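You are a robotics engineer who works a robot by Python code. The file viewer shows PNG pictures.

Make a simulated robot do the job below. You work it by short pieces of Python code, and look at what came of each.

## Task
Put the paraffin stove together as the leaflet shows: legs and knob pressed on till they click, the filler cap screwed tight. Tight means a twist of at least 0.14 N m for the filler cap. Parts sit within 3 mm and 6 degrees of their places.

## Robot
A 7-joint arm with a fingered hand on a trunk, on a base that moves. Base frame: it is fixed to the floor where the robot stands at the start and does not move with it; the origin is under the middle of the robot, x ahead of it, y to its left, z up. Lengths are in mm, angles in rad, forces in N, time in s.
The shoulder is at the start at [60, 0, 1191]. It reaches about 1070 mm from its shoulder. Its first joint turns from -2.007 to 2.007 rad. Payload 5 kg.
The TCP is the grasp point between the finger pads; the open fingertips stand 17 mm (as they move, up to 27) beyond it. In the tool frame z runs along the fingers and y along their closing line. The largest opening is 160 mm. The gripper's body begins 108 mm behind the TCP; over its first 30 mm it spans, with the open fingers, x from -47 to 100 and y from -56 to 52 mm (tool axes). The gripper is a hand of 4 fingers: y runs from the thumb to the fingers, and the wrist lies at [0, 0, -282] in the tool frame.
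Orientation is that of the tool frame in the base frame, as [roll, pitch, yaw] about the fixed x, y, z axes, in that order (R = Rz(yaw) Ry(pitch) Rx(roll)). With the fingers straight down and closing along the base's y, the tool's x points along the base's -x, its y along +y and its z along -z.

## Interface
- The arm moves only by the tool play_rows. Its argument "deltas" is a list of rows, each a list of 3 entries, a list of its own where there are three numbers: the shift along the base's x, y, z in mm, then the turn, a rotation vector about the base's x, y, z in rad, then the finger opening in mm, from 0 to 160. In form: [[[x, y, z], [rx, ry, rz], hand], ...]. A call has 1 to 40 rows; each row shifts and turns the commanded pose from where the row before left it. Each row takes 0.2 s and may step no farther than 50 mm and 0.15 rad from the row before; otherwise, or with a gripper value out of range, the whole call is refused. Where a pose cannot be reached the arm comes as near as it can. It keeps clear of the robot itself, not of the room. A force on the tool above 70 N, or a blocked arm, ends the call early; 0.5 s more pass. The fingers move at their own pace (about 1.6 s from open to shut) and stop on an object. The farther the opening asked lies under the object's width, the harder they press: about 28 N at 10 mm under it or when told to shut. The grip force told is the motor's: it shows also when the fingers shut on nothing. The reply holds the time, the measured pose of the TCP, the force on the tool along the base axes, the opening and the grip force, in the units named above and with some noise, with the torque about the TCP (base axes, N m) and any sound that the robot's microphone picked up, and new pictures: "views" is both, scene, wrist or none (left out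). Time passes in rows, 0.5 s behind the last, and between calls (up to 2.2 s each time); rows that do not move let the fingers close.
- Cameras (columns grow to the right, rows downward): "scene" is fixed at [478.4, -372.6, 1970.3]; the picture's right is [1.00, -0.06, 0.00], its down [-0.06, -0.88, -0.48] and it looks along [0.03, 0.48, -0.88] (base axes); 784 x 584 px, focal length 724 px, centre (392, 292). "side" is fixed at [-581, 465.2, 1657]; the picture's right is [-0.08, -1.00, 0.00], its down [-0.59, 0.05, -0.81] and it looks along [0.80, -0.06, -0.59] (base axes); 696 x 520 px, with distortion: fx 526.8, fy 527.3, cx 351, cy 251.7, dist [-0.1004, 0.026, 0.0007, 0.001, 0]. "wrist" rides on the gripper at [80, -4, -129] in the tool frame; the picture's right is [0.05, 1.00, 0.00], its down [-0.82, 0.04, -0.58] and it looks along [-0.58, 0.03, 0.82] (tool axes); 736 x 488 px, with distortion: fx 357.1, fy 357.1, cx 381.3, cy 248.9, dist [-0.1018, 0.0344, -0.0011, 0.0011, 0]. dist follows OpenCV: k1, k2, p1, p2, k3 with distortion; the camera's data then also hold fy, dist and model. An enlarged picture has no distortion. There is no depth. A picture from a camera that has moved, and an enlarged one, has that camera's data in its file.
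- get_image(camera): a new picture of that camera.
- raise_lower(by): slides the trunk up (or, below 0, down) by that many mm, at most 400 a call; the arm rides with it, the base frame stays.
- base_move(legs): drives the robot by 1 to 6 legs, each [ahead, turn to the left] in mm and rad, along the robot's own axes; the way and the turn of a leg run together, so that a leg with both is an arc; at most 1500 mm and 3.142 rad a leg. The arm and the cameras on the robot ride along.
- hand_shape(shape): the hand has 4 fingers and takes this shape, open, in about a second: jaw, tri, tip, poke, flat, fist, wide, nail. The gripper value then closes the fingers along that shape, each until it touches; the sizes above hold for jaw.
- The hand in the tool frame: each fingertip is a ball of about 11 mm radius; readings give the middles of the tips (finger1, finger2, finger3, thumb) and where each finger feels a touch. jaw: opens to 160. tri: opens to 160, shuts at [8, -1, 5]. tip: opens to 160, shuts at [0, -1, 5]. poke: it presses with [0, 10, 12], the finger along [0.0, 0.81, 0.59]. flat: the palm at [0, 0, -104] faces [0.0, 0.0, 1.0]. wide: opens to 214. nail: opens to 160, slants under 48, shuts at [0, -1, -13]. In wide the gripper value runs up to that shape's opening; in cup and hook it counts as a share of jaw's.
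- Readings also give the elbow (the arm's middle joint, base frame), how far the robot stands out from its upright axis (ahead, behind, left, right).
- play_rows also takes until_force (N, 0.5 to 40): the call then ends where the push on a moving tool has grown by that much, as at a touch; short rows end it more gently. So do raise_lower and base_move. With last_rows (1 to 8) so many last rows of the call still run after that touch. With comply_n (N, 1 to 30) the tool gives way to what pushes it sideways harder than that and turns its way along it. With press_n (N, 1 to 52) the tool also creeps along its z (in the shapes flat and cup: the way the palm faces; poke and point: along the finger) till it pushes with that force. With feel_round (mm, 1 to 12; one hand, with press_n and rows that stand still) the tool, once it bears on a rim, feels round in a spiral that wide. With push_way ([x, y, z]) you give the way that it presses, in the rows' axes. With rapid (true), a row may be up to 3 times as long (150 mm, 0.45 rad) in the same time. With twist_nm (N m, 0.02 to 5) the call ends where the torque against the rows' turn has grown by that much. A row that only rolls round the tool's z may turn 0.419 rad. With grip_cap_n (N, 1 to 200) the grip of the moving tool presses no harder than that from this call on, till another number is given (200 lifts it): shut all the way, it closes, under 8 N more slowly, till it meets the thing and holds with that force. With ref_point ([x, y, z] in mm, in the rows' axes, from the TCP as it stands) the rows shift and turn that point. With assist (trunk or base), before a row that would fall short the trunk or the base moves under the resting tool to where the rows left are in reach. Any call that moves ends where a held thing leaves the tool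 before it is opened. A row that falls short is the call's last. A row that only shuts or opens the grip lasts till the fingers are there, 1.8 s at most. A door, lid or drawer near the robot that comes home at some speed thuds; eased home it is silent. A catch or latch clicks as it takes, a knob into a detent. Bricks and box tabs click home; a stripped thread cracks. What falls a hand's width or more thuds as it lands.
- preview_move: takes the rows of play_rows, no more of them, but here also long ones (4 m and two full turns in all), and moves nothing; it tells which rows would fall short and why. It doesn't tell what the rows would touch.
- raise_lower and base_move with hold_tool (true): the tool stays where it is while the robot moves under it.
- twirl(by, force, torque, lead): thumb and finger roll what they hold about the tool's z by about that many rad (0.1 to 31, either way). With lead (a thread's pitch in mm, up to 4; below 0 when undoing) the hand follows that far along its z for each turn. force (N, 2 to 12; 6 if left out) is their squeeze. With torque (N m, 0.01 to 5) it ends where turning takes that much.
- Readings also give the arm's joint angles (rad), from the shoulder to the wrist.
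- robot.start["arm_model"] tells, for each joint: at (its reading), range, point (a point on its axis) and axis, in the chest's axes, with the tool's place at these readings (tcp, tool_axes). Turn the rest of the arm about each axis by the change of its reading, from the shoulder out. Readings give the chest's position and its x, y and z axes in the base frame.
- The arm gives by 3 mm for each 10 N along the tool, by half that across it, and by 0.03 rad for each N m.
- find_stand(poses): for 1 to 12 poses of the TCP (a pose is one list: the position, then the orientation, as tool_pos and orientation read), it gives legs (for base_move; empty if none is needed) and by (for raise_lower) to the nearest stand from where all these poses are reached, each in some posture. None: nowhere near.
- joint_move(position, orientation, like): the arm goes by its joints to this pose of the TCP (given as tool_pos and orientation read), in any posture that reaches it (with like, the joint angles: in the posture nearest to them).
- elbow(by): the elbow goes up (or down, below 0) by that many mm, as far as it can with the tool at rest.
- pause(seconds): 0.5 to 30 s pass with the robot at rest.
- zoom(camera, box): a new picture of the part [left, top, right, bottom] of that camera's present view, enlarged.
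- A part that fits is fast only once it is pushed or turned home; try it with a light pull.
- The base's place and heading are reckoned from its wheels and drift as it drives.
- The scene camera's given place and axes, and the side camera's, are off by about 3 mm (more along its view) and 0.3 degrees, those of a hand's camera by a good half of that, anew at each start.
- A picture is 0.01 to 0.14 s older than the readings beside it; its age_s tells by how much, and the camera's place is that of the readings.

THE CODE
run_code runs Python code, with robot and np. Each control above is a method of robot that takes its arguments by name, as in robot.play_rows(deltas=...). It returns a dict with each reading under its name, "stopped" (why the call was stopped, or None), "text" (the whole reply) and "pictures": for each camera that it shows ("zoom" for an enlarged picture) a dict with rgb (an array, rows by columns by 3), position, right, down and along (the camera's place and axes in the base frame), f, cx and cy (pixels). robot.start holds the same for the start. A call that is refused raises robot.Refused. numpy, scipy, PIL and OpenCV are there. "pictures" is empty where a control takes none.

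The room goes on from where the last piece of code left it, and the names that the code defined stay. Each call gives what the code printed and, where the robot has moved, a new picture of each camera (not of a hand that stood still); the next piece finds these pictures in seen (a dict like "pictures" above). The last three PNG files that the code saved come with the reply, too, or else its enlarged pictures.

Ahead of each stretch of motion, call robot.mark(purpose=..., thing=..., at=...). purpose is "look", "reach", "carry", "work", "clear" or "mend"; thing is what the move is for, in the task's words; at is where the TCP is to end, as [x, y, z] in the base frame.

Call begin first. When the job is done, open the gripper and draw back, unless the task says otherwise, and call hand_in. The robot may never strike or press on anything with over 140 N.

Request:
begin()

```text
The code runs in /workdir/runs/start0.
time_s: 0.0
tool_pos: [519.2, -349.9, 1229.8]
orientation: [-3.141, 0.0, -3.142]
contact_force: [-0.5, -0.6, -0.4]
moment: [0.0, 0.01, 0.01]
grip_width: 159.9
finger_force: 0.0
shape: jaw
fingertips: [[30.2, 89.4, 6.6], [-0.4, 90.6, 6.8], [-30.0, 89.6, 6.4], [-0.3, -92.0, 3.8]]
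joint angles: [0.798, 0.393, 0.206, 1.34, -0.597, 1.698, -2.683]
elbow: [193.3, -126.3, 1535.4]
trunk travel left (down, up): [-800.0, 190.0]
robot x, y, heading: [3.2, -2.0, -0.001]
stands out: [584.0, 302.0, 345.0, 458.0]
chest position: [0.1, -0.4, 1190.8]
chest axes: [[1.0, 0.0, 0.0], [0.0, 1.0, 0.0001], [0.0, -0.0001, 1.0]]
at 0 s; pictures: scene, wrist, side
```

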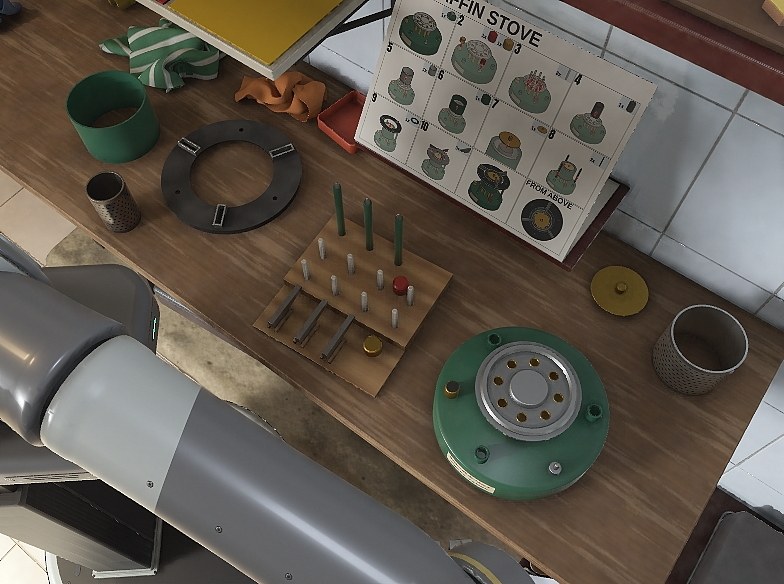

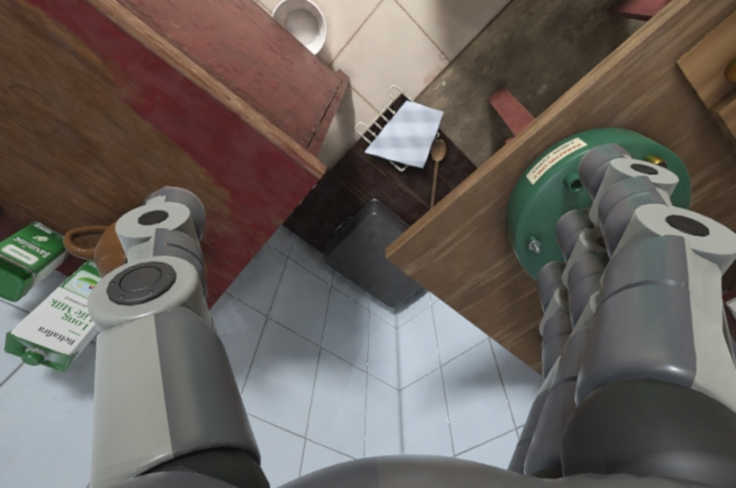

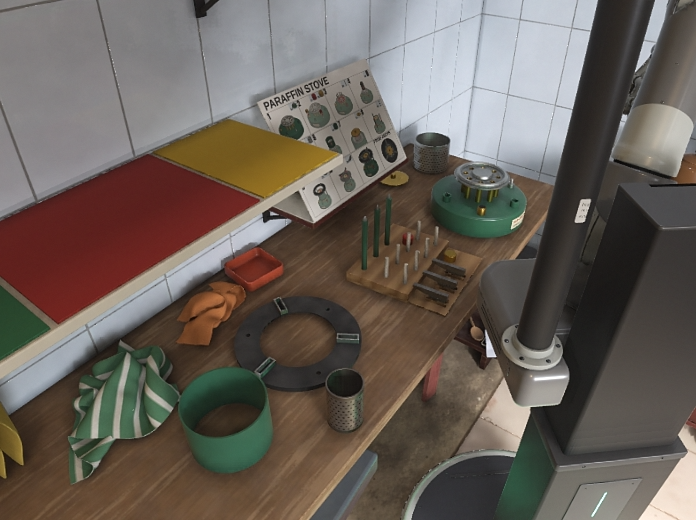

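```python
from PIL import Image
import os, json
print(robot.start.keys())
print(robot.start['arm_model'])
def save(p,name):
    Image.fromarray(np.asarray(p['rgb']).astype(np.uint8)).save(name)
def zoom(cam,box,name=None):
    r=robot.zoom(camera=cam,box=box)
    p=r['pictures']['zoom']
    if name: save(p,name)
    return p
p=zoom('scene',[350,0,670,270],'z1.png')
print({k:v for k,v in p.items() if k!='rgb'}, p['rgb'].shape)
p=zoom('scene',[380,0,510,100],'z2.png')
p=zoom('scene',[495,40,655,160],'z3.png')
```

```text
dict_keys(['stopped', 'text', 'time_s', 'tool_pos', 'orientation', 'contact_force', 'moment', 'grip_width', 'finger_force', 'shape', 'fingertips', 'joint angles', 'elbow', 'trunk travel left (down, up)', 'robot x, y, heading', 'stands out', 'chest position', 'chest axes', 'pictures', 'arm_model'])
{'at': [0.79779, 0.3927, 0.20595, 1.34111, -0.59638, 1.69873, -2.68275], 'range': [[-1.95477, 1.95477], [-0.31416, 2.70526], [-2.56563, 2.56563], [0.03491, 2.56563], [-2.86234, 2.86234], [-2.86234, 2.86234], [-3.00197, 3.00197]], 'point': [[60.0, 0.1, -99.9], [59.9, 0.1, 0.1], [91.0, -31.7, 107.3], [194.1, -125.9, 342.7], [300.3, -201.5, 362.2], [519.0, -349.6, 321.0], [519.0, -349.6, 251.0]], 'axis': [[0.0, -0.0001, -1.0], [0.7159, 0.6982, 0.0], [0.2672, -0.2739, 0.9239], [0.5689, 0.8187, 0.0782], [0.8182, -0.5538, -0.1544], [0.7764, 0.3834, -0.5002], [0.0, -0.0002, -1.0]], 'slides': [False, False, False, False, False, False, False], 'tcp': [519.0, -349.6, 39.2], 'tool_axes': [[-1.0, 0.0, 0.0], [0.0, 1.0, -0.0002], [0.0, -0.0002, -1.0]]}
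{'position': array([ 478.4, -372.6, 1970.3]), 'right': array([ 0.9979, -0.0641,  0.    ]), 'down': array([-0.0563, -0.8763, -0.4784]), 'along': array([ 0.0307,  0.4775, -0.8781]), 'f': 1565.6, 'cx': 136.8, 'cy': 631.6, 'age_s': 0.014} (584, 784, 3)
at 0 s; pictures: z1.png, z2.png, z3.png
```

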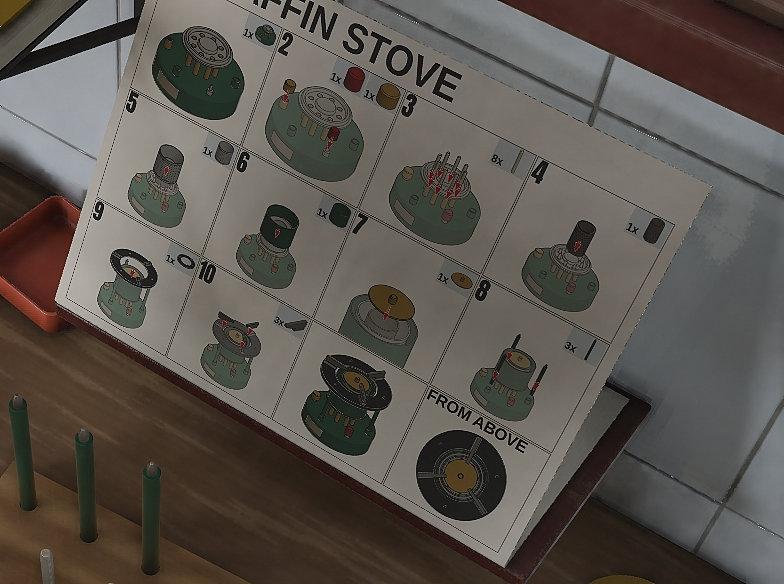

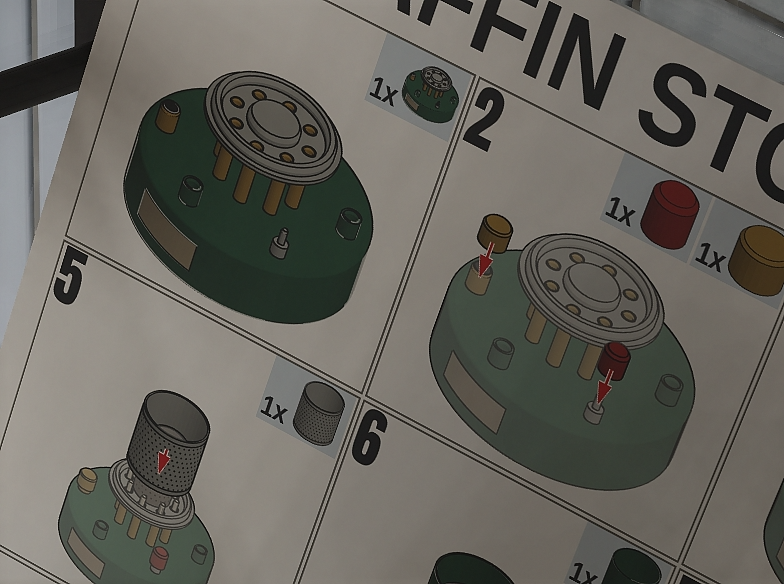

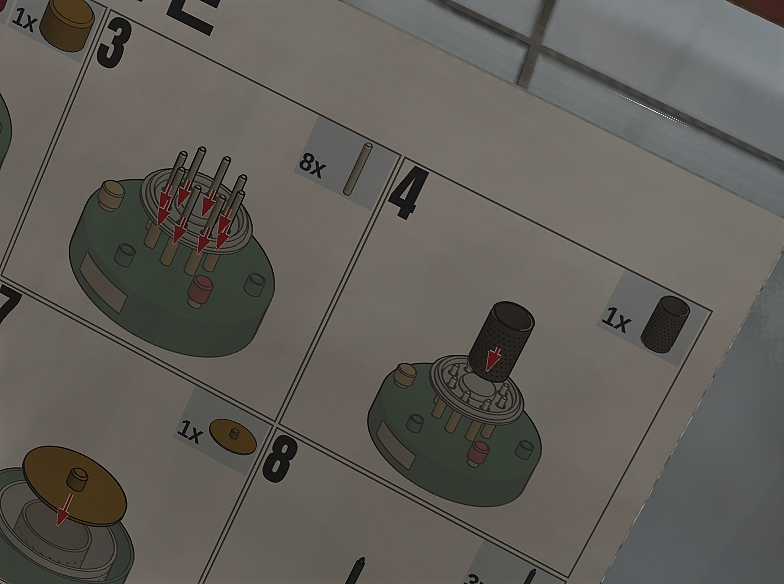

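```python
p=zoom('scene',[360,55,490,155],'z1.png')
p=zoom('scene',[470,110,610,215],'z2.png')
p=zoom('scene',[455,150,595,255],'z3.png')
```

```text
at 0 s; pictures: z1.png, z2.png, z3.png
```

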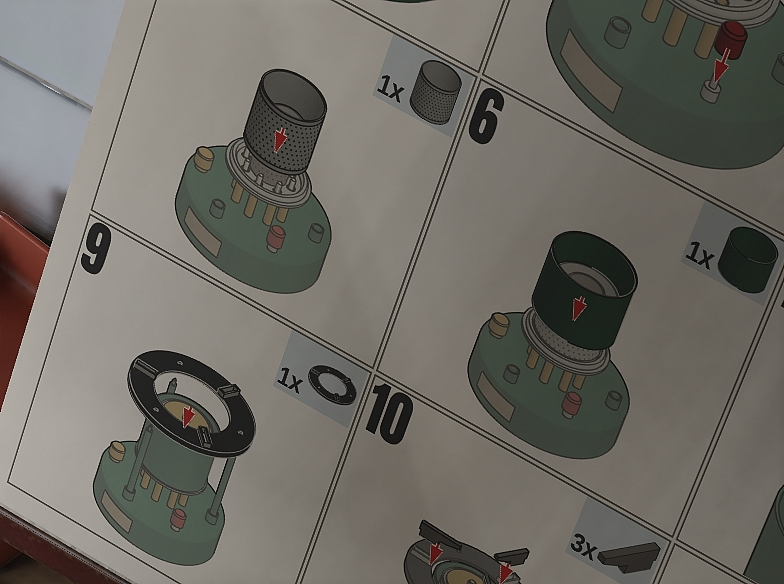

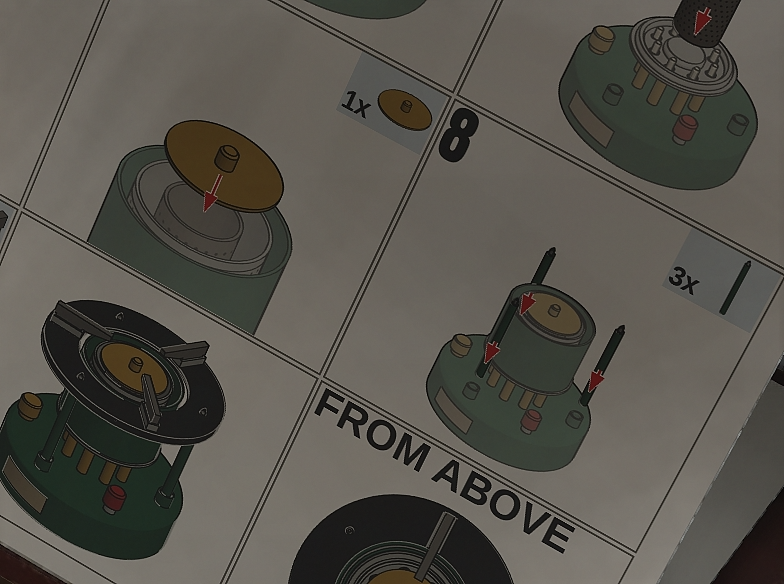

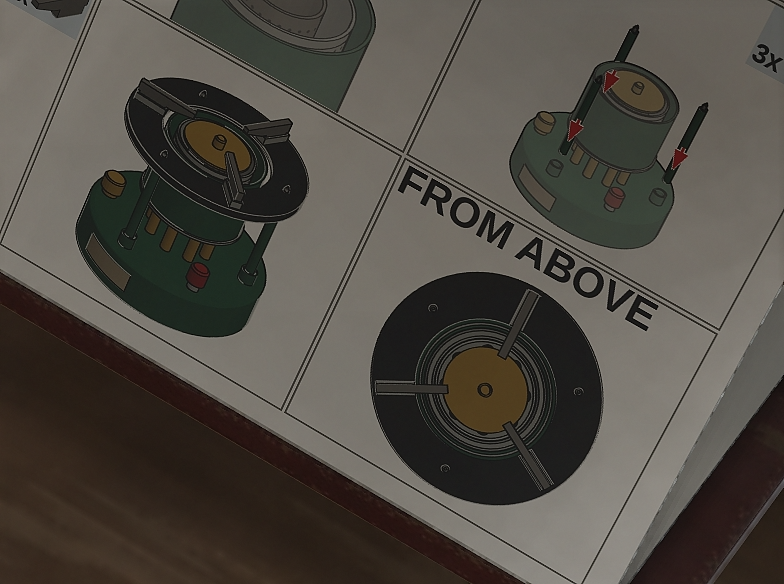

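```python
p=zoom('scene',[410,310,650,510],'z1.png')
p=zoom('scene',[230,170,470,400],'z2.png')
p=zoom('scene',[50,50,320,250],'z3.png')
```

```text
at 0 s; pictures: z1.png, z2.png, z3.png
```

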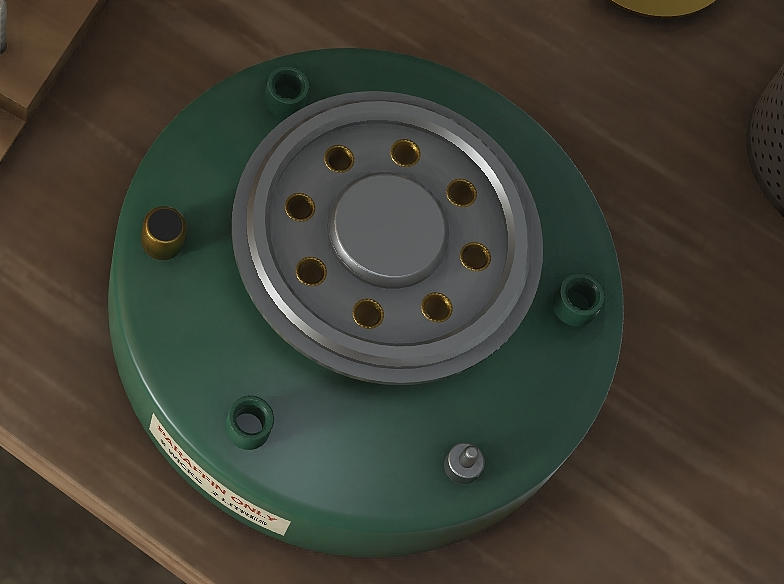

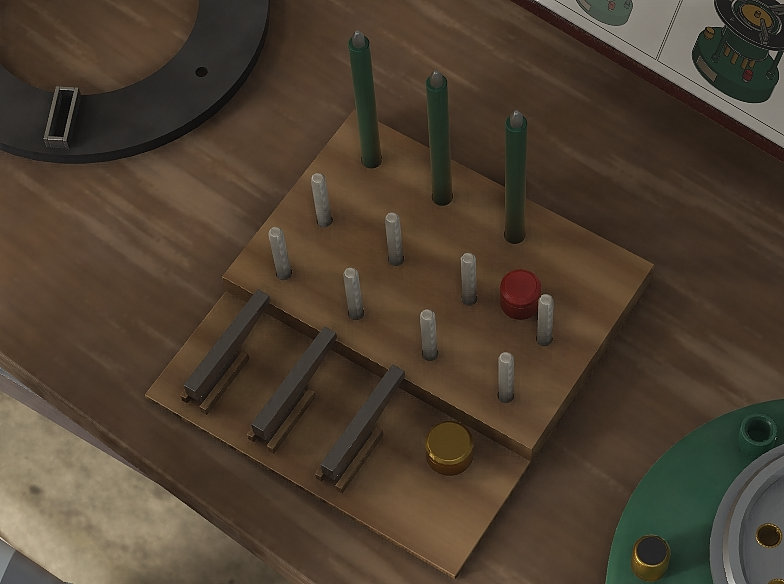

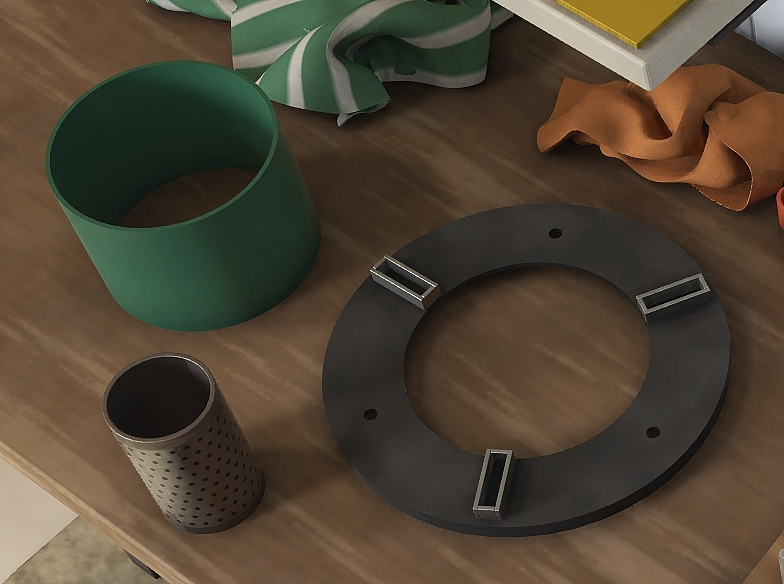

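```python
p=zoom('side',[415,140,535,245],'z1.png'); print({k:v for k,v in p.items() if k!='rgb'}, p['rgb'].shape)
p=zoom('side',[335,185,490,320],'z2.png')
p=zoom('side',[170,280,385,480],'z3.png')
for c in ['scene','side','wrist']:
    print(c,{k:v for k,v in robot.start['pictures'][c].items() if k!='rgb'})
```

```text
{'position': array([-581. ,  465.2, 1657. ]), 'right': array([-0.079 , -0.9969,  0.    ]), 'down': array([-0.5907,  0.0468, -0.8055]), 'along': array([ 0.803 , -0.0637, -0.5926]), 'f': 2550.3, 'cx': -259.5, 'cy': 549.5, 'age_s': 0.015} (517, 696, 3)
scene {'position': array([ 478.4, -372.6, 1970.3]), 'right': array([ 0.9979, -0.0641,  0.    ]), 'down': array([-0.0563, -0.8763, -0.4784]), 'along': array([ 0.0307,  0.4775, -0.8781]), 'f': 723.8, 'cx': 392.0, 'cy': 292.0, 'age_s': 0.014}
side {'position': array([-581. ,  465.2, 1657. ]), 'right': array([-0.079 , -0.9969,  0.    ]), 'down': array([-0.5907,  0.0468, -0.8055]), 'along': array([ 0.803 , -0.0637, -0.5926]), 'f': 526.8, 'cx': 351.0, 'cy': 251.7, 'fy': 527.3, 'dist': array([-0.1004,  0.026 ,  0.0007,  0.001 ,  0.    ]), 'model': 'radial', 'age_s': 0.015}
wrist {'position': array([ 438.3, -352.7, 1358.3]), 'right': array([-5.040e-02,  9.988e-01,  2.000e-04]), 'down': array([0.815 , 0.0409, 0.578 ]), 'along': array([ 0.5773,  0.0293, -0.816 ]), 'f': 357.1, 'cx': 381.3, 'cy': 248.9, 'fy': 357.1, 'dist': array([-0.1018,  0.0344, -0.0011,  0.0011,  0.    ]), 'model': 'radial', 'age_s': 0.042}
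at 0 s; pictures: z1.png, z2.png, z3.png
```

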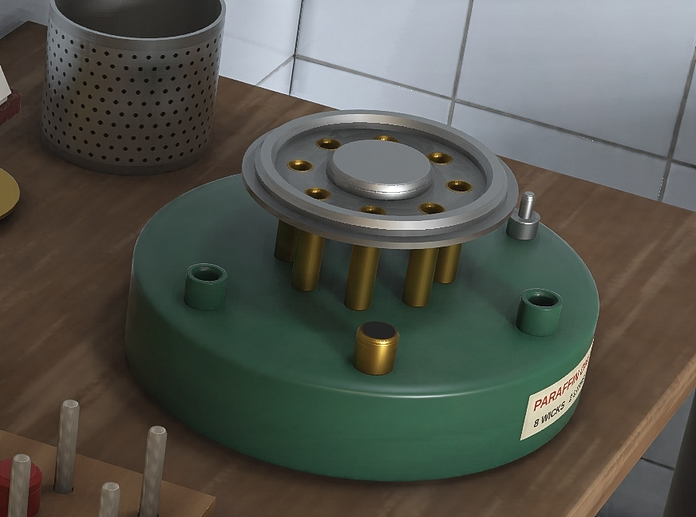

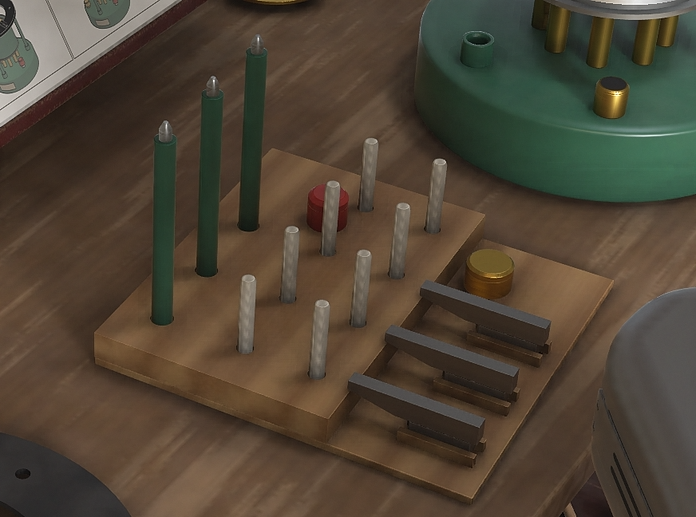

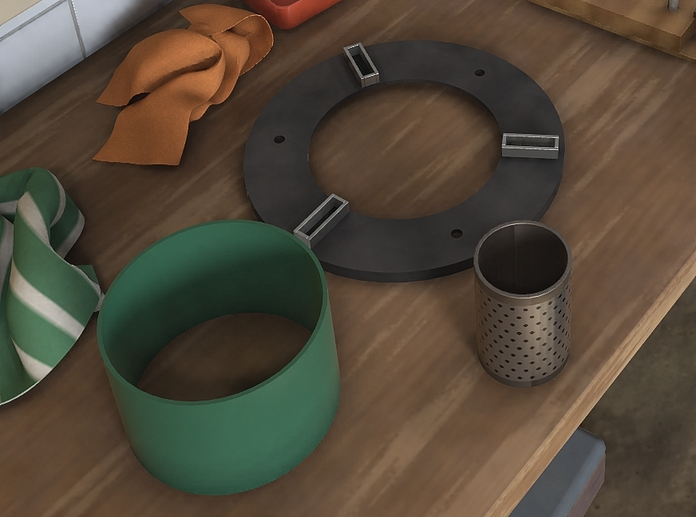

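```python
import cv2
from scipy.spatial.transform import Rotation as Rot
from scipy.optimize import least_squares
np.set_printoptions(precision=2,suppress=True,linewidth=160)
P={}
def Z(cam,box,key,show=True,gain=1.0):
    r=robot.zoom(camera=cam,box=[float(b) for b in box])
    p=dict(r['pictures']['zoom']); p['cam']=cam; P[key]=p
    if show:
        Image.fromarray(np.clip(np.asarray(p['rgb'])*gain,0,255).astype(np.uint8)).save(key+'.png')
    return p
def Rc(p): 
    M=np.array([p['right'],p['down'],p['along']],float)
    U,S,Vt=np.linalg.svd(M); return U@Vt
def ray(p,uv):
    uv=np.array(uv,float)
    fy=p.get('fy',p['f'])
    if 'dist' in p and p['dist'] is not None:
        K=np.array([[p['f'],0,p['cx']],[0,fy,p['cy']],[0,0,1]])
        xy=cv2.undistortPointsIter(uv.reshape(1,1,2),K,np.array(p['dist'],float),None,None,(3,50,1e-9)).ravel()
    else: xy=np.array([(uv[0]-p['cx'])/p['f'],(uv[1]-p['cy'])/fy])
    d=Rc(p).T@np.array([xy[0],xy[1],1.]); return np.array(p['position'],float),d/np.linalg.norm(d)
def proj(p,X):
    X=np.atleast_2d(np.array(X,float)); c=(X-np.array(p['position']))@Rc(p).T
    x=c[:,0]/c[:,2]; y=c[:,1]/c[:,2]
    if 'dist' in p and p['dist'] is not None:
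        k1,k2,p1,p2,k3=p['dist']; r2=x*x+y*y; s=1+k1*r2+k2*r2**2+k3*r2**3
        x,y=x*s+2*p1*x*y+p2*(r2+2*x*x), y*s+p1*(r2+2*y*y)+2*p2*x*y
    o=np.stack([p['f']*x+p['cx'],p.get('fy',p['f'])*y+p['cy']],1)
    return o[0] if len(o)==1 else o
def onz(p,uv,z):
    o,d=ray(p,uv); return o+d*(z-o[2])/d[2]
def tri(*obs):
    A=np.zeros((3,3));b=np.zeros(3);rs=[]
    for p,uv in obs:
        o,d=ray(p,uv);M=np.eye(3)-np.outer(d,d);A+=M;b+=M@o;rs.append((o,M))
    X=np.linalg.solve(A,b)
    return X,[round(float(np.linalg.norm(M@(X-o))),2) for o,M in rs]
Z('scene',[462,338,594,444],'sA',gain=1.3)
Z('side',[425,150,541,237],'dA',gain=1.2)
Z('scene',[425,365,565,495],'sB',gain=1.3)
for k in P: print(k,P[k]['f'],P[k]['cx'],P[k]['cy'],P[k]['rgb'].shape)
```

```text
sA 3987.9 -357.3 -253.4 (584, 784, 3)
dA 3073.7 -431.3 603.0 (517, 696, 3)
sB 3251.6 -70.7 -327.9 (584, 784, 3)
at 0 s; pictures: sA.png, dA.png, sB.png
```

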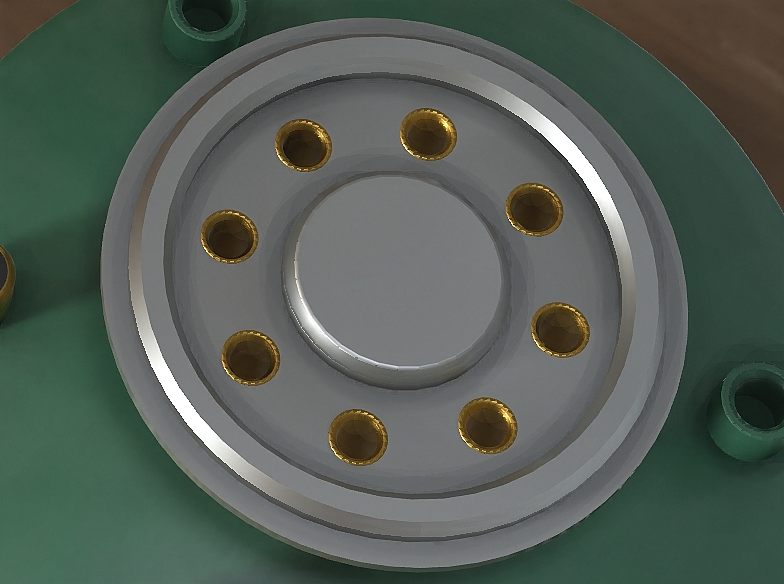

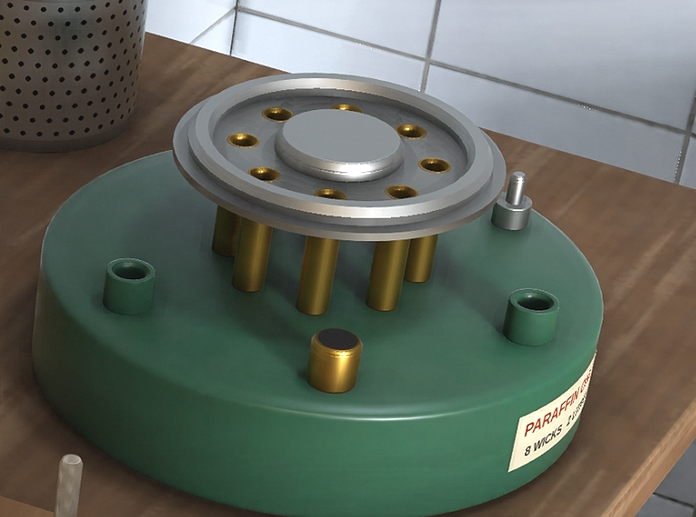

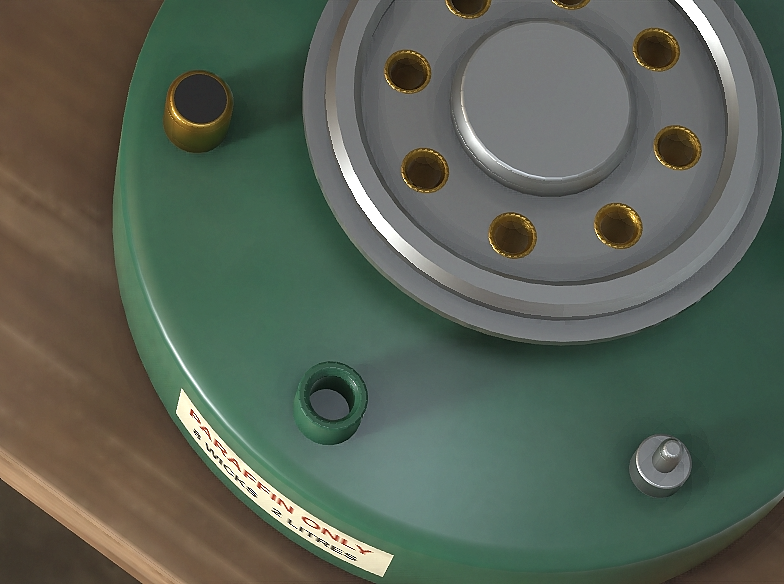

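```python
sA,dA,sB=P['sA'],P['dA'],P['sB']
print('neck',tri((sB,(200,98)),(dA,(337,340))))
print('sockA',tri((sB,(334,391)),(dA,(533,301))))
print('spindle',tri((sB,(671,447)),(dA,(519,175))))
print('boss',tri((sA,(400,270)),(dA,(341,136))))
hs=[(229,236),(250,357),(358,437),(487,425),(560,329),(534,209),(428,134),(303,145)]
hd=[(329,194),(401,191),(434,165),(411,131),(346,108),(277,114),(243,140),(263,174)]
for a,b in zip(hs,hd): print(tri((sA,a),(dA,b)))
Z('scene',[310,175,450,290],'sC',gain=1.3)
Z('scene',[285,230,425,345],'sD',gain=1.3)
Z('side',[345,188,461,290],'dC',gain=1.2)
```

```text
neck (array([594.82,  22.25, 921.24]), [3.97, 3.97])
sockA (array([628.3 , -81.28, 917.28]), [4.36, 4.36])
spindle (array([ 733.79, -108.66,  925.76]), [4.02, 4.02])
boss (array([702.62,  -3.33, 968.3 ]), [4.08, 4.08])
(array([660.21,  12.82, 960.44]), [3.45, 3.45])
(array([661.1 , -21.68, 960.1 ]), [3.63, 3.63])
(array([686.51, -45.38, 959.29]), [3.81, 3.81])
(array([720.82, -44.53, 959.62]), [3.94, 3.94])
(array([744.61, -19.4 , 960.71]), [3.61, 3.61])
(array([743.75,  15.26, 959.49]), [3.84, 3.84])
(array([718.5 ,  38.82, 959.56]), [3.91, 3.91])
(array([684.  ,  38.  , 959.48]), [3.73, 3.73])
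at 0 s; pictures: sC.png, sD.png, dC.png
```

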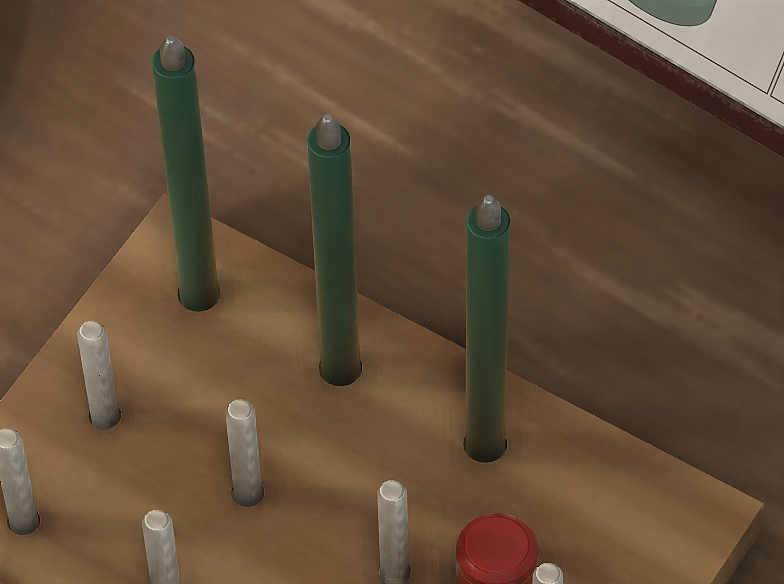

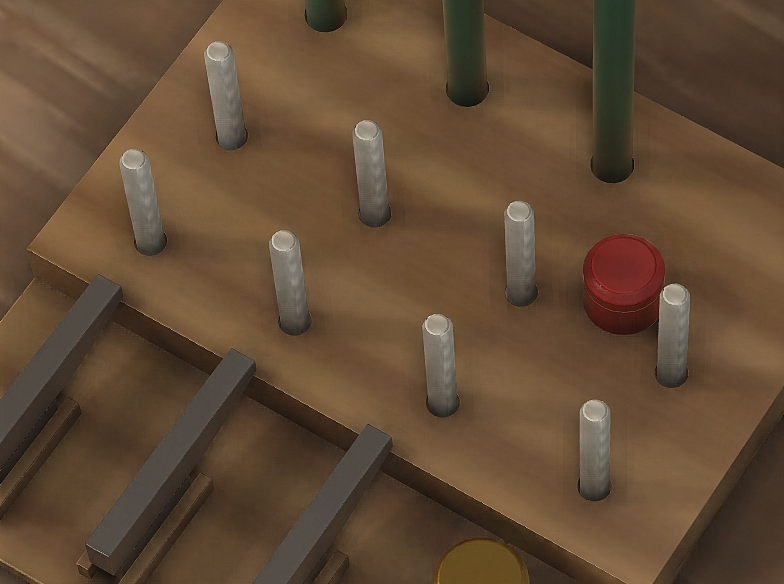

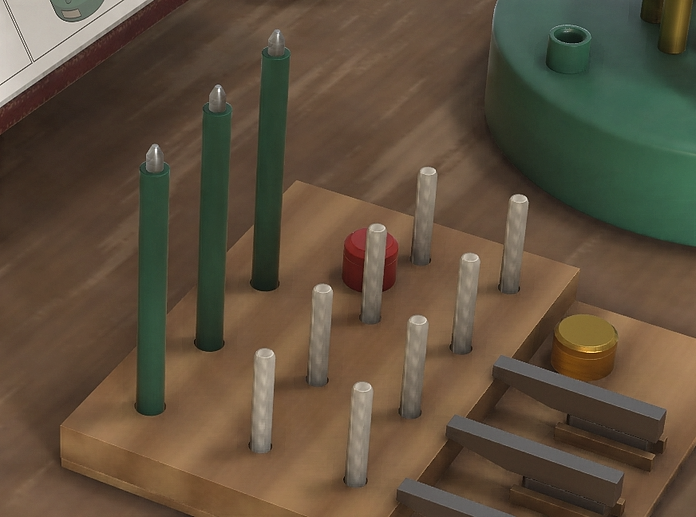

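```python
sC,sD,dC=P['sC'],P['sD'],P['dC']
OBS={}
def add(name,*obs):
    OBS.setdefault(name,[]).extend(obs)
def T(name):
    return tri(*[(P[k],uv) for k,uv in OBS[name]])
add('neck',('sB',(200,98)),('dA',(337,340)))
add('sockA',('sB',(334,391)),('dA',(533,301)))
add('spindle',('sB',(671,447)),('dA',(519,175)))
add('boss',('sA',(400,270)),('dA',(341,136)))
for i,(a,b) in enumerate(zip(hs,hd)):
    add('h%d'%i,('sA',a))
    if i not in (0,1,4): add('h%d'%i,('dA',b))
add('leg0',('sC',(171,39)),('dC',(154,145)))
add('leg1',('sC',(327,116)),('dC',(218,86)))
add('leg2',('sC',(488,198)),('dC',(277,31)))
ws=[(218,51),(366,130),(518,210),(675,293),(134,159),(283,240),(437,323),(595,410)]
wd=[(264,353),(322,288),(377,228),(428,171),(362,386),(418,319),(470,257),(518,198)]
for i,(a,b) in enumerate(zip(ws,wd)): add('w%d'%i,('sD',a),('dC',b))
add('knob',('sD',(624,264)))
for n in OBS:
    if len(OBS[n])>1: print(n,T(n))
Z('scene',[255,280,395,385],'sE',gain=1.4)
Z('side',[385,235,490,320],'dE',gain=1.4)
Z('scene',[580,250,760,400],'sF',gain=1.4)
```

```text
neck (array([594.82,  22.25, 921.24]), [3.97, 3.97])
sockA (array([628.3 , -81.28, 917.28]), [4.36, 4.36])
spindle (array([ 733.79, -108.66,  925.76]), [4.02, 4.02])
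boss (array([702.62,  -3.33, 968.3 ]), [4.08, 4.08])
h2 (array([686.51, -45.38, 959.29]), [3.81, 3.81])
h3 (array([720.82, -44.53, 959.62]), [3.94, 3.94])
h5 (array([743.75,  15.26, 959.49]), [3.84, 3.84])
h6 (array([718.5 ,  38.82, 959.56]), [3.91, 3.91])
h7 (array([684.  ,  38.  , 959.48]), [3.73, 3.73])
leg0 (array([ 432.5 ,  355.69, 1010.34]), [3.52, 3.52])
leg1 (array([ 481.16,  321.08, 1010.76]), [4.04, 4.04])
leg2 (array([ 530.29,  286.44, 1010.4 ]), [4.05, 4.05])
w0 (array([397.39, 306.69, 915.86]), [3.72, 3.72])
w1 (array([446.4 , 272.03, 916.01]), [3.67, 3.67])
w2 (array([495.33, 237.4 , 916.  ]), [4.06, 4.06])
w3 (array([544.78, 202.75, 915.83]), [4.15, 4.15])
w4 (array([368.6 , 265.57, 916.11]), [3.75, 3.75])
w5 (array([417.4 , 230.95, 916.42]), [3.85, 3.85])
w6 (array([466.54, 196.52, 916.16]), [4.07, 4.07])
w7 (array([515.96, 161.96, 915.84]), [3.74, 3.74])
at 0 s; pictures: sE.png, dE.png, sF.png
```

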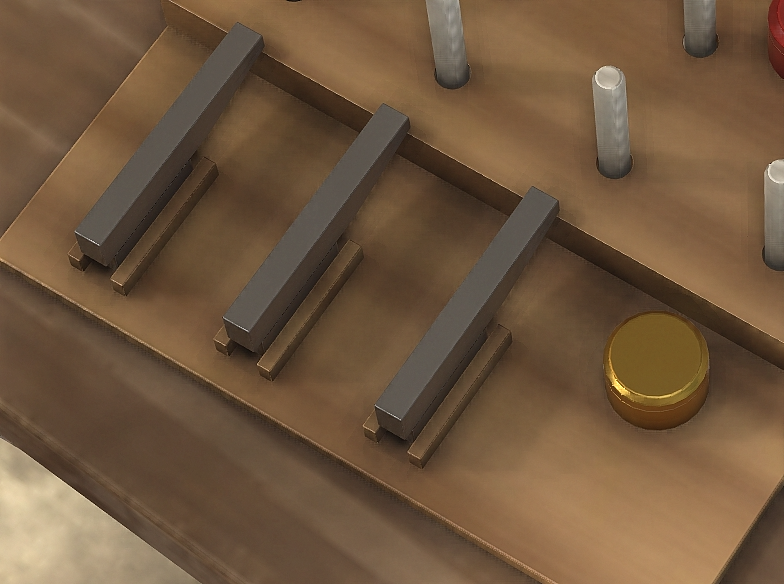

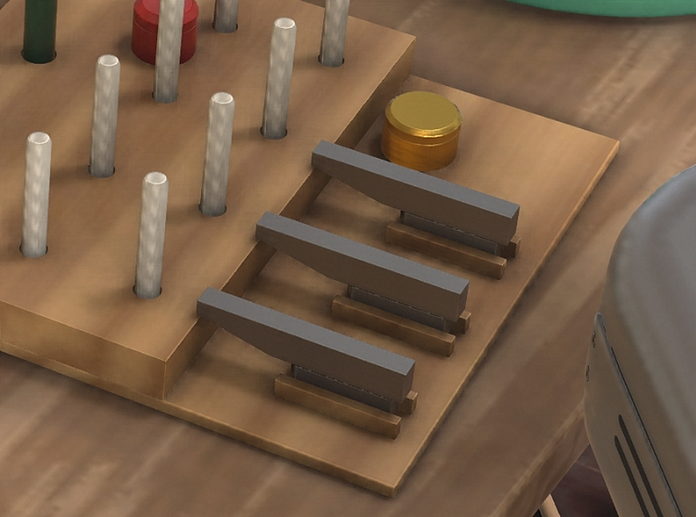

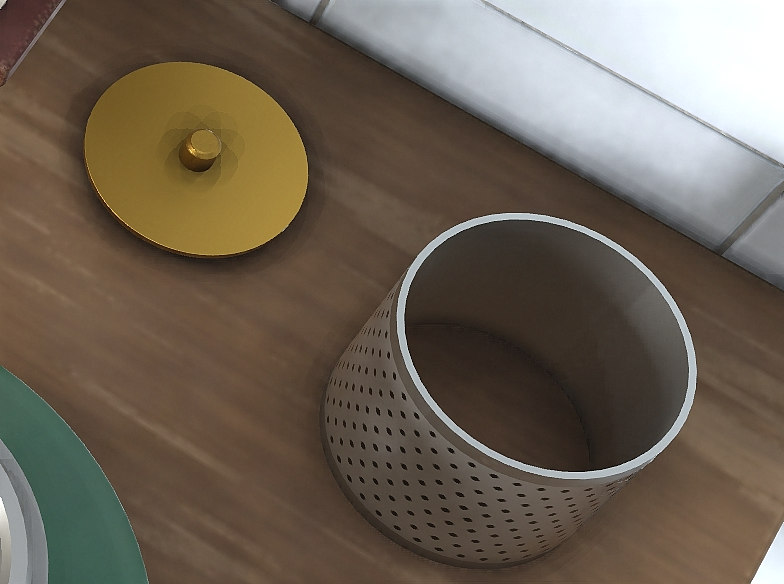

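```python
Z('side',[370,120,470,200],'dF',gain=1.4)
Z('scene',[150,110,315,240],'sG',gain=1.5)
Z('scene',[405,110,490,190],'sL10',gain=1.7)
```

```text
at 0 s; pictures: dF.png, sG.png, sL10.png
```

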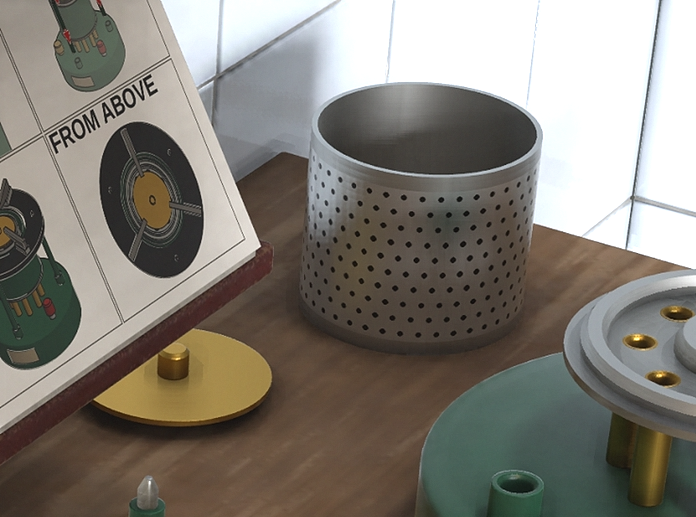

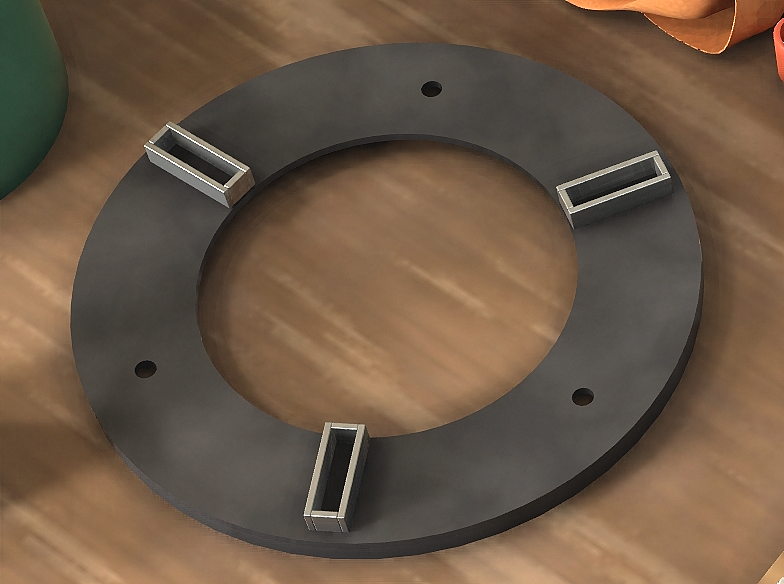

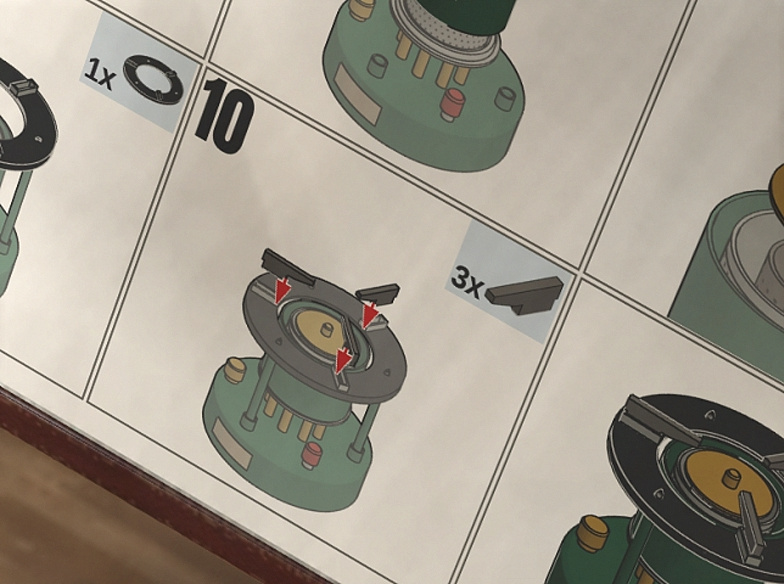

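```python
Z('side',[225,288,370,398],'dG',gain=1.5)
Z('scene',[50,62,190,240],'sH',gain=1.3)
Z('side',[170,350,380,480],'dH',gain=1.3)
```

```text
at 0 s; pictures: dG.png, sH.png, dH.png
```

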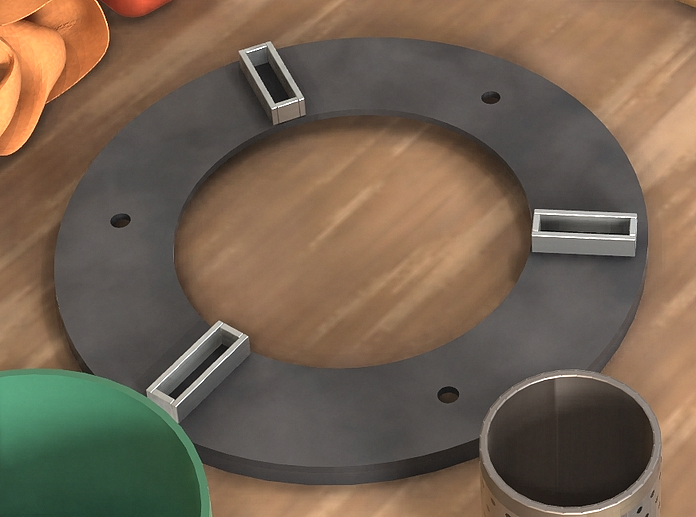

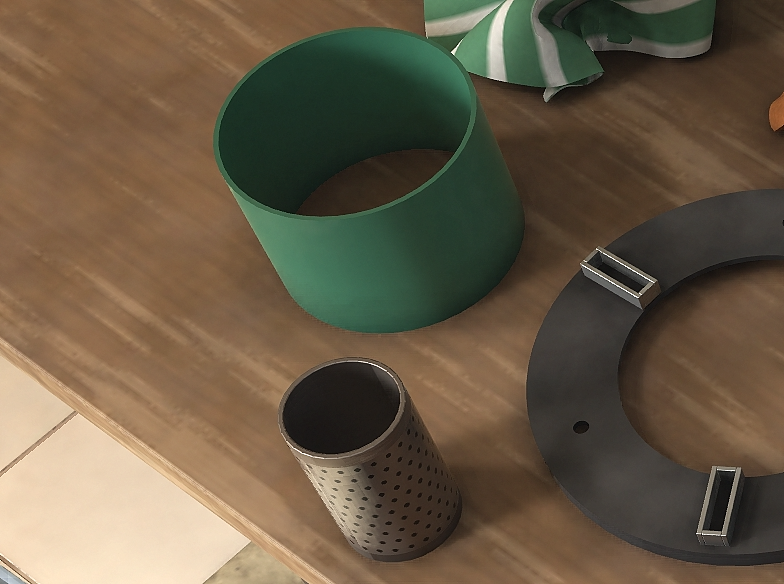

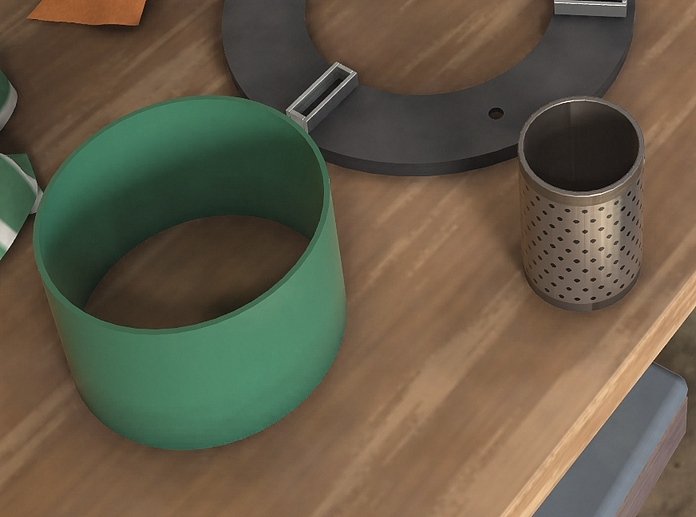

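```python
add('rh0',('sG',(431,89)),('dG',(121,220)))
add('rh1',('sG',(582,397)),('dG',(490,97)))
add('rh2',('sG',(146,369)),('dG',(448,394)))
add('cap',('sE',(657,354)),('dE',(423,113)))
add('spr',('sF',(204,143)),('dF',(174,350)))
add('trayA',('sC',(164,195)),('dC',(62,427)))
add('trayB',('sC',(764,505)),('dC',(296,181)))
add('s0a',('sE',(238,22)),('dE',(197,301)))
add('s0b',('sE',(264,37)),('dE',(208,287)))
add('s0c',('sE',(75,231)),('dE',(404,376)))
add('s0d',('sE',(101,247)),('dE',(415,361)))
add('s1a',('sE',(384,103)),('dE',(256,225)))
add('s1b',('sE',(410,118)),('dE',(266,212)))
add('s1c',('sE',(223,318)),('dE',(459,296)))
add('s1d',('sE',(249,334)),('dE',(469,281)))
add('s2a',('sE',(533,185)),('dE',(312,153)))
add('s2b',('sE',(560,200)),('dE',(322,141)))
add('s2c',('sE',(374,405)),('dE',(511,219)))
add('s2d',('sE',(401,421)),('dE',(520,205)))
add('sockB',('sA',(200,6)),('dA',(130,270)))
for n in OBS:
    if len(OBS[n])>1 and n[0] not in 'wh': print(n,T(n))
def fitcirc(views,z0=None,x0=None):
    # views: list of (p, pts); free z if two views
    def res(v):
        out=[]
        for p,pts in views:
            for uv in pts:
                X=onz(p,uv,v[2] if z0 is None else z0); out.append(np.hypot(X[0]-v[0],X[1]-v[1])-v[3])
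        return out
    if x0 is None:
        zz=z0 or 930; Xs=np.array([onz(views[0][0],uv,zz) for uv in views[0][1]]); c=Xs.mean(0); x0=[c[0],c[1],zz,np.linalg.norm(Xs-c,axis=1).mean()]
    r=least_squares(res,x0); return r.x,np.std(r.fun)
print('green',fitcirc([(P['sH'],[(214,142),(360,27),(477,100),(320,221),(240,192),(440,180),(260,70)]),(P['dH'],[(33,240),(205,96),(332,190),(150,335),(75,310),(285,278),(80,145)])]))
print('inner',fitcirc([(P['sH'],[(278,415),(352,357),(406,400),(332,459)]),(P['dH'],[(518,145),(582,96),(645,147),(582,197)])]))
print('outer',fitcirc([(P['sF'],[(397,315),(520,212),(697,372),(575,479)]),(P['dF'],[(311,123),(412,82),(544,135),(440,177)])]))
print('spr',fitcirc([(P['sF'],[(84,140),(180,61),(308,175),(210,255)]),(P['dF'],[(272,378),(180,422),(95,402),(220,335)])],x0=[880,230,850,45]))
print('ring',fitcirc([(P['sG'],[(70,315),(420,42),(702,265),(360,543)]),(P['dG'],[(54,270),(360,37),(648,222),(325,467)])]))
print('ringin',fitcirc([(P['sG'],[(197,295),(410,134),(579,265),(400,436)]),(P['dG'],[(174,250),(370,109),(532,225),(335,368)])]))
print('plate',fitcirc([(P['sA'],[(101,270),(365,17),(688,315),(420,567)]),(P['dA'],[(173,143),(506,172),(350,236)])]))
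```

```text
neck (array([594.82,  22.25, 921.24]), [3.97, 3.97])
sockA (array([628.3 , -81.28, 917.28]), [4.36, 4.36])
spindle (array([ 733.79, -108.66,  925.76]), [4.02, 4.02])
boss (array([702.62,  -3.33, 968.3 ]), [4.08, 4.08])
leg0 (array([ 432.5 ,  355.69, 1010.34]), [3.52, 3.52])
leg1 (array([ 481.16,  321.08, 1010.76]), [4.04, 4.04])
leg2 (array([ 530.29,  286.44, 1010.4 ]), [4.05, 4.05])
rh0 (array([237.29, 625.06, 846.2 ]), [3.58, 3.58])
rh1 (array([306.87, 451.27, 846.54]), [3.49, 3.49])
rh2 (array([121.53, 477.52, 846.56]), [3.78, 3.78])
cap (array([476.17, 130.76, 859.33]), [4.29, 4.29])
spr (array([918.32, 213.02, 857.56]), [4.0, 4.0])
trayA (array([420.7 , 399.54, 859.65]), [4.09, 4.09])
trayB (array([625.83, 256.05, 859.27]), [3.77, 3.77])
s0a (array([351.24, 249.33, 868.04]), [3.98, 3.98])
s0b (array([359.36, 243.54, 867.93]), [3.93, 3.93])
s0c (array([301.47, 179.6 , 868.09]), [3.88, 3.88])
s0d (array([309.46, 173.58, 868.19]), [3.9, 3.9])
s1a (array([396.29, 217.7 , 867.79]), [4.03, 4.03])
s1b (array([404.25, 212.05, 867.7 ]), [3.95, 3.95])
s1c (array([346.4 , 147.66, 867.62]), [3.9, 3.9])
s1d (array([354.33, 141.72, 868.14]), [3.77, 3.77])
s2a (array([441.25, 186.03, 867.94]), [4.2, 4.2])
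s2b (array([449.24, 180.3 , 867.84]), [4.31, 4.31])
s2c (array([391.29, 115.81, 868.2 ]), [4.0, 4.0])
s2d (array([399.29, 110.04, 868.6 ]), [3.89, 3.89])
sockB (array([669.2 , 100.39, 918.35]), [3.24, 3.24])
green (array([ -3.98, 640.34, 933.27,  74.51]), np.float64(3.1094802720743595))
inner (array([ 18.77, 432.26, 934.89,  34.19]), np.float64(3.194875226948692))
outer (array([1006.79,   73.34,  931.13,   59.43]), np.float64(3.56898451863243))
spr (array([919.21, 215.36, 842.8 ,  51.39]), np.float64(2.819467456431414))
ring (array([221.33, 519.09, 845.83, 135.5 ]), np.float64(3.1513622080547123))
ringin (array([221.62, 518.84, 845.61,  82.23]), np.float64(3.0529440632553553))
plate (array([702.43,  -2.77, 957.45,  78.97]), np.float64(3.440885635324015))
at 0 s; pictures: none, as the robot has not moved
```

```python
print('knob',onz(P['sD'],(624,264),884), onz(P['dC'],(371,240),884))
print(tri((P['sD'],(624,264)),(P['dC'],(371,240))))
P['w0']=dict(robot.start['pictures']['wrist']); P['w0']['cam']='wrist'
Z('wrist',[490,110,710,300],'w0z',gain=1.3)
robot.mark(purpose='reach',thing='knob',at=[528,232,880])
r=robot.hand_shape(shape='tip'); print(r['text'])
```

```text
knob [532.54 236.72 884.  ] [526.49 229.83 884.  ]
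(array([530.52, 232.45, 884.34]), [4.04, 4.04])
time_s: 0.9
tool_pos: [519.3, -349.9, 1229.8]
orientation: [-3.141, 0.0, -3.142]
contact_force: [-0.2, -0.9, -0.4]
moment: [0.0, 0.01, 0.02]
grip_width: 159.9
finger_force: 0.1
shape: tip
fingertips: [[29.7, 118.3, -9.0], [-0.4, 90.6, 6.8], [-30.2, 117.9, -9.5], [-0.5, -93.1, 4.2]]
joint angles: [0.798, 0.393, 0.206, 1.34, -0.597, 1.698, -2.683]
elbow: [193.3, -126.3, 1535.4]
trunk travel left (down, up): [-800.0, 190.0]
robot x, y, heading: [3.2, -2.0, -0.001]
stands out: [584.0, 302.0, 345.0, 458.0]
chest position: [0.1, -0.4, 1190.8]
chest axes: [[1.0, 0.0, -0.0001], [0.0, 1.0, 0.0001], [0.0001, -0.0001, 1.0]]
at 1 s; pictures: scene, wrist, side, w0z.png
```

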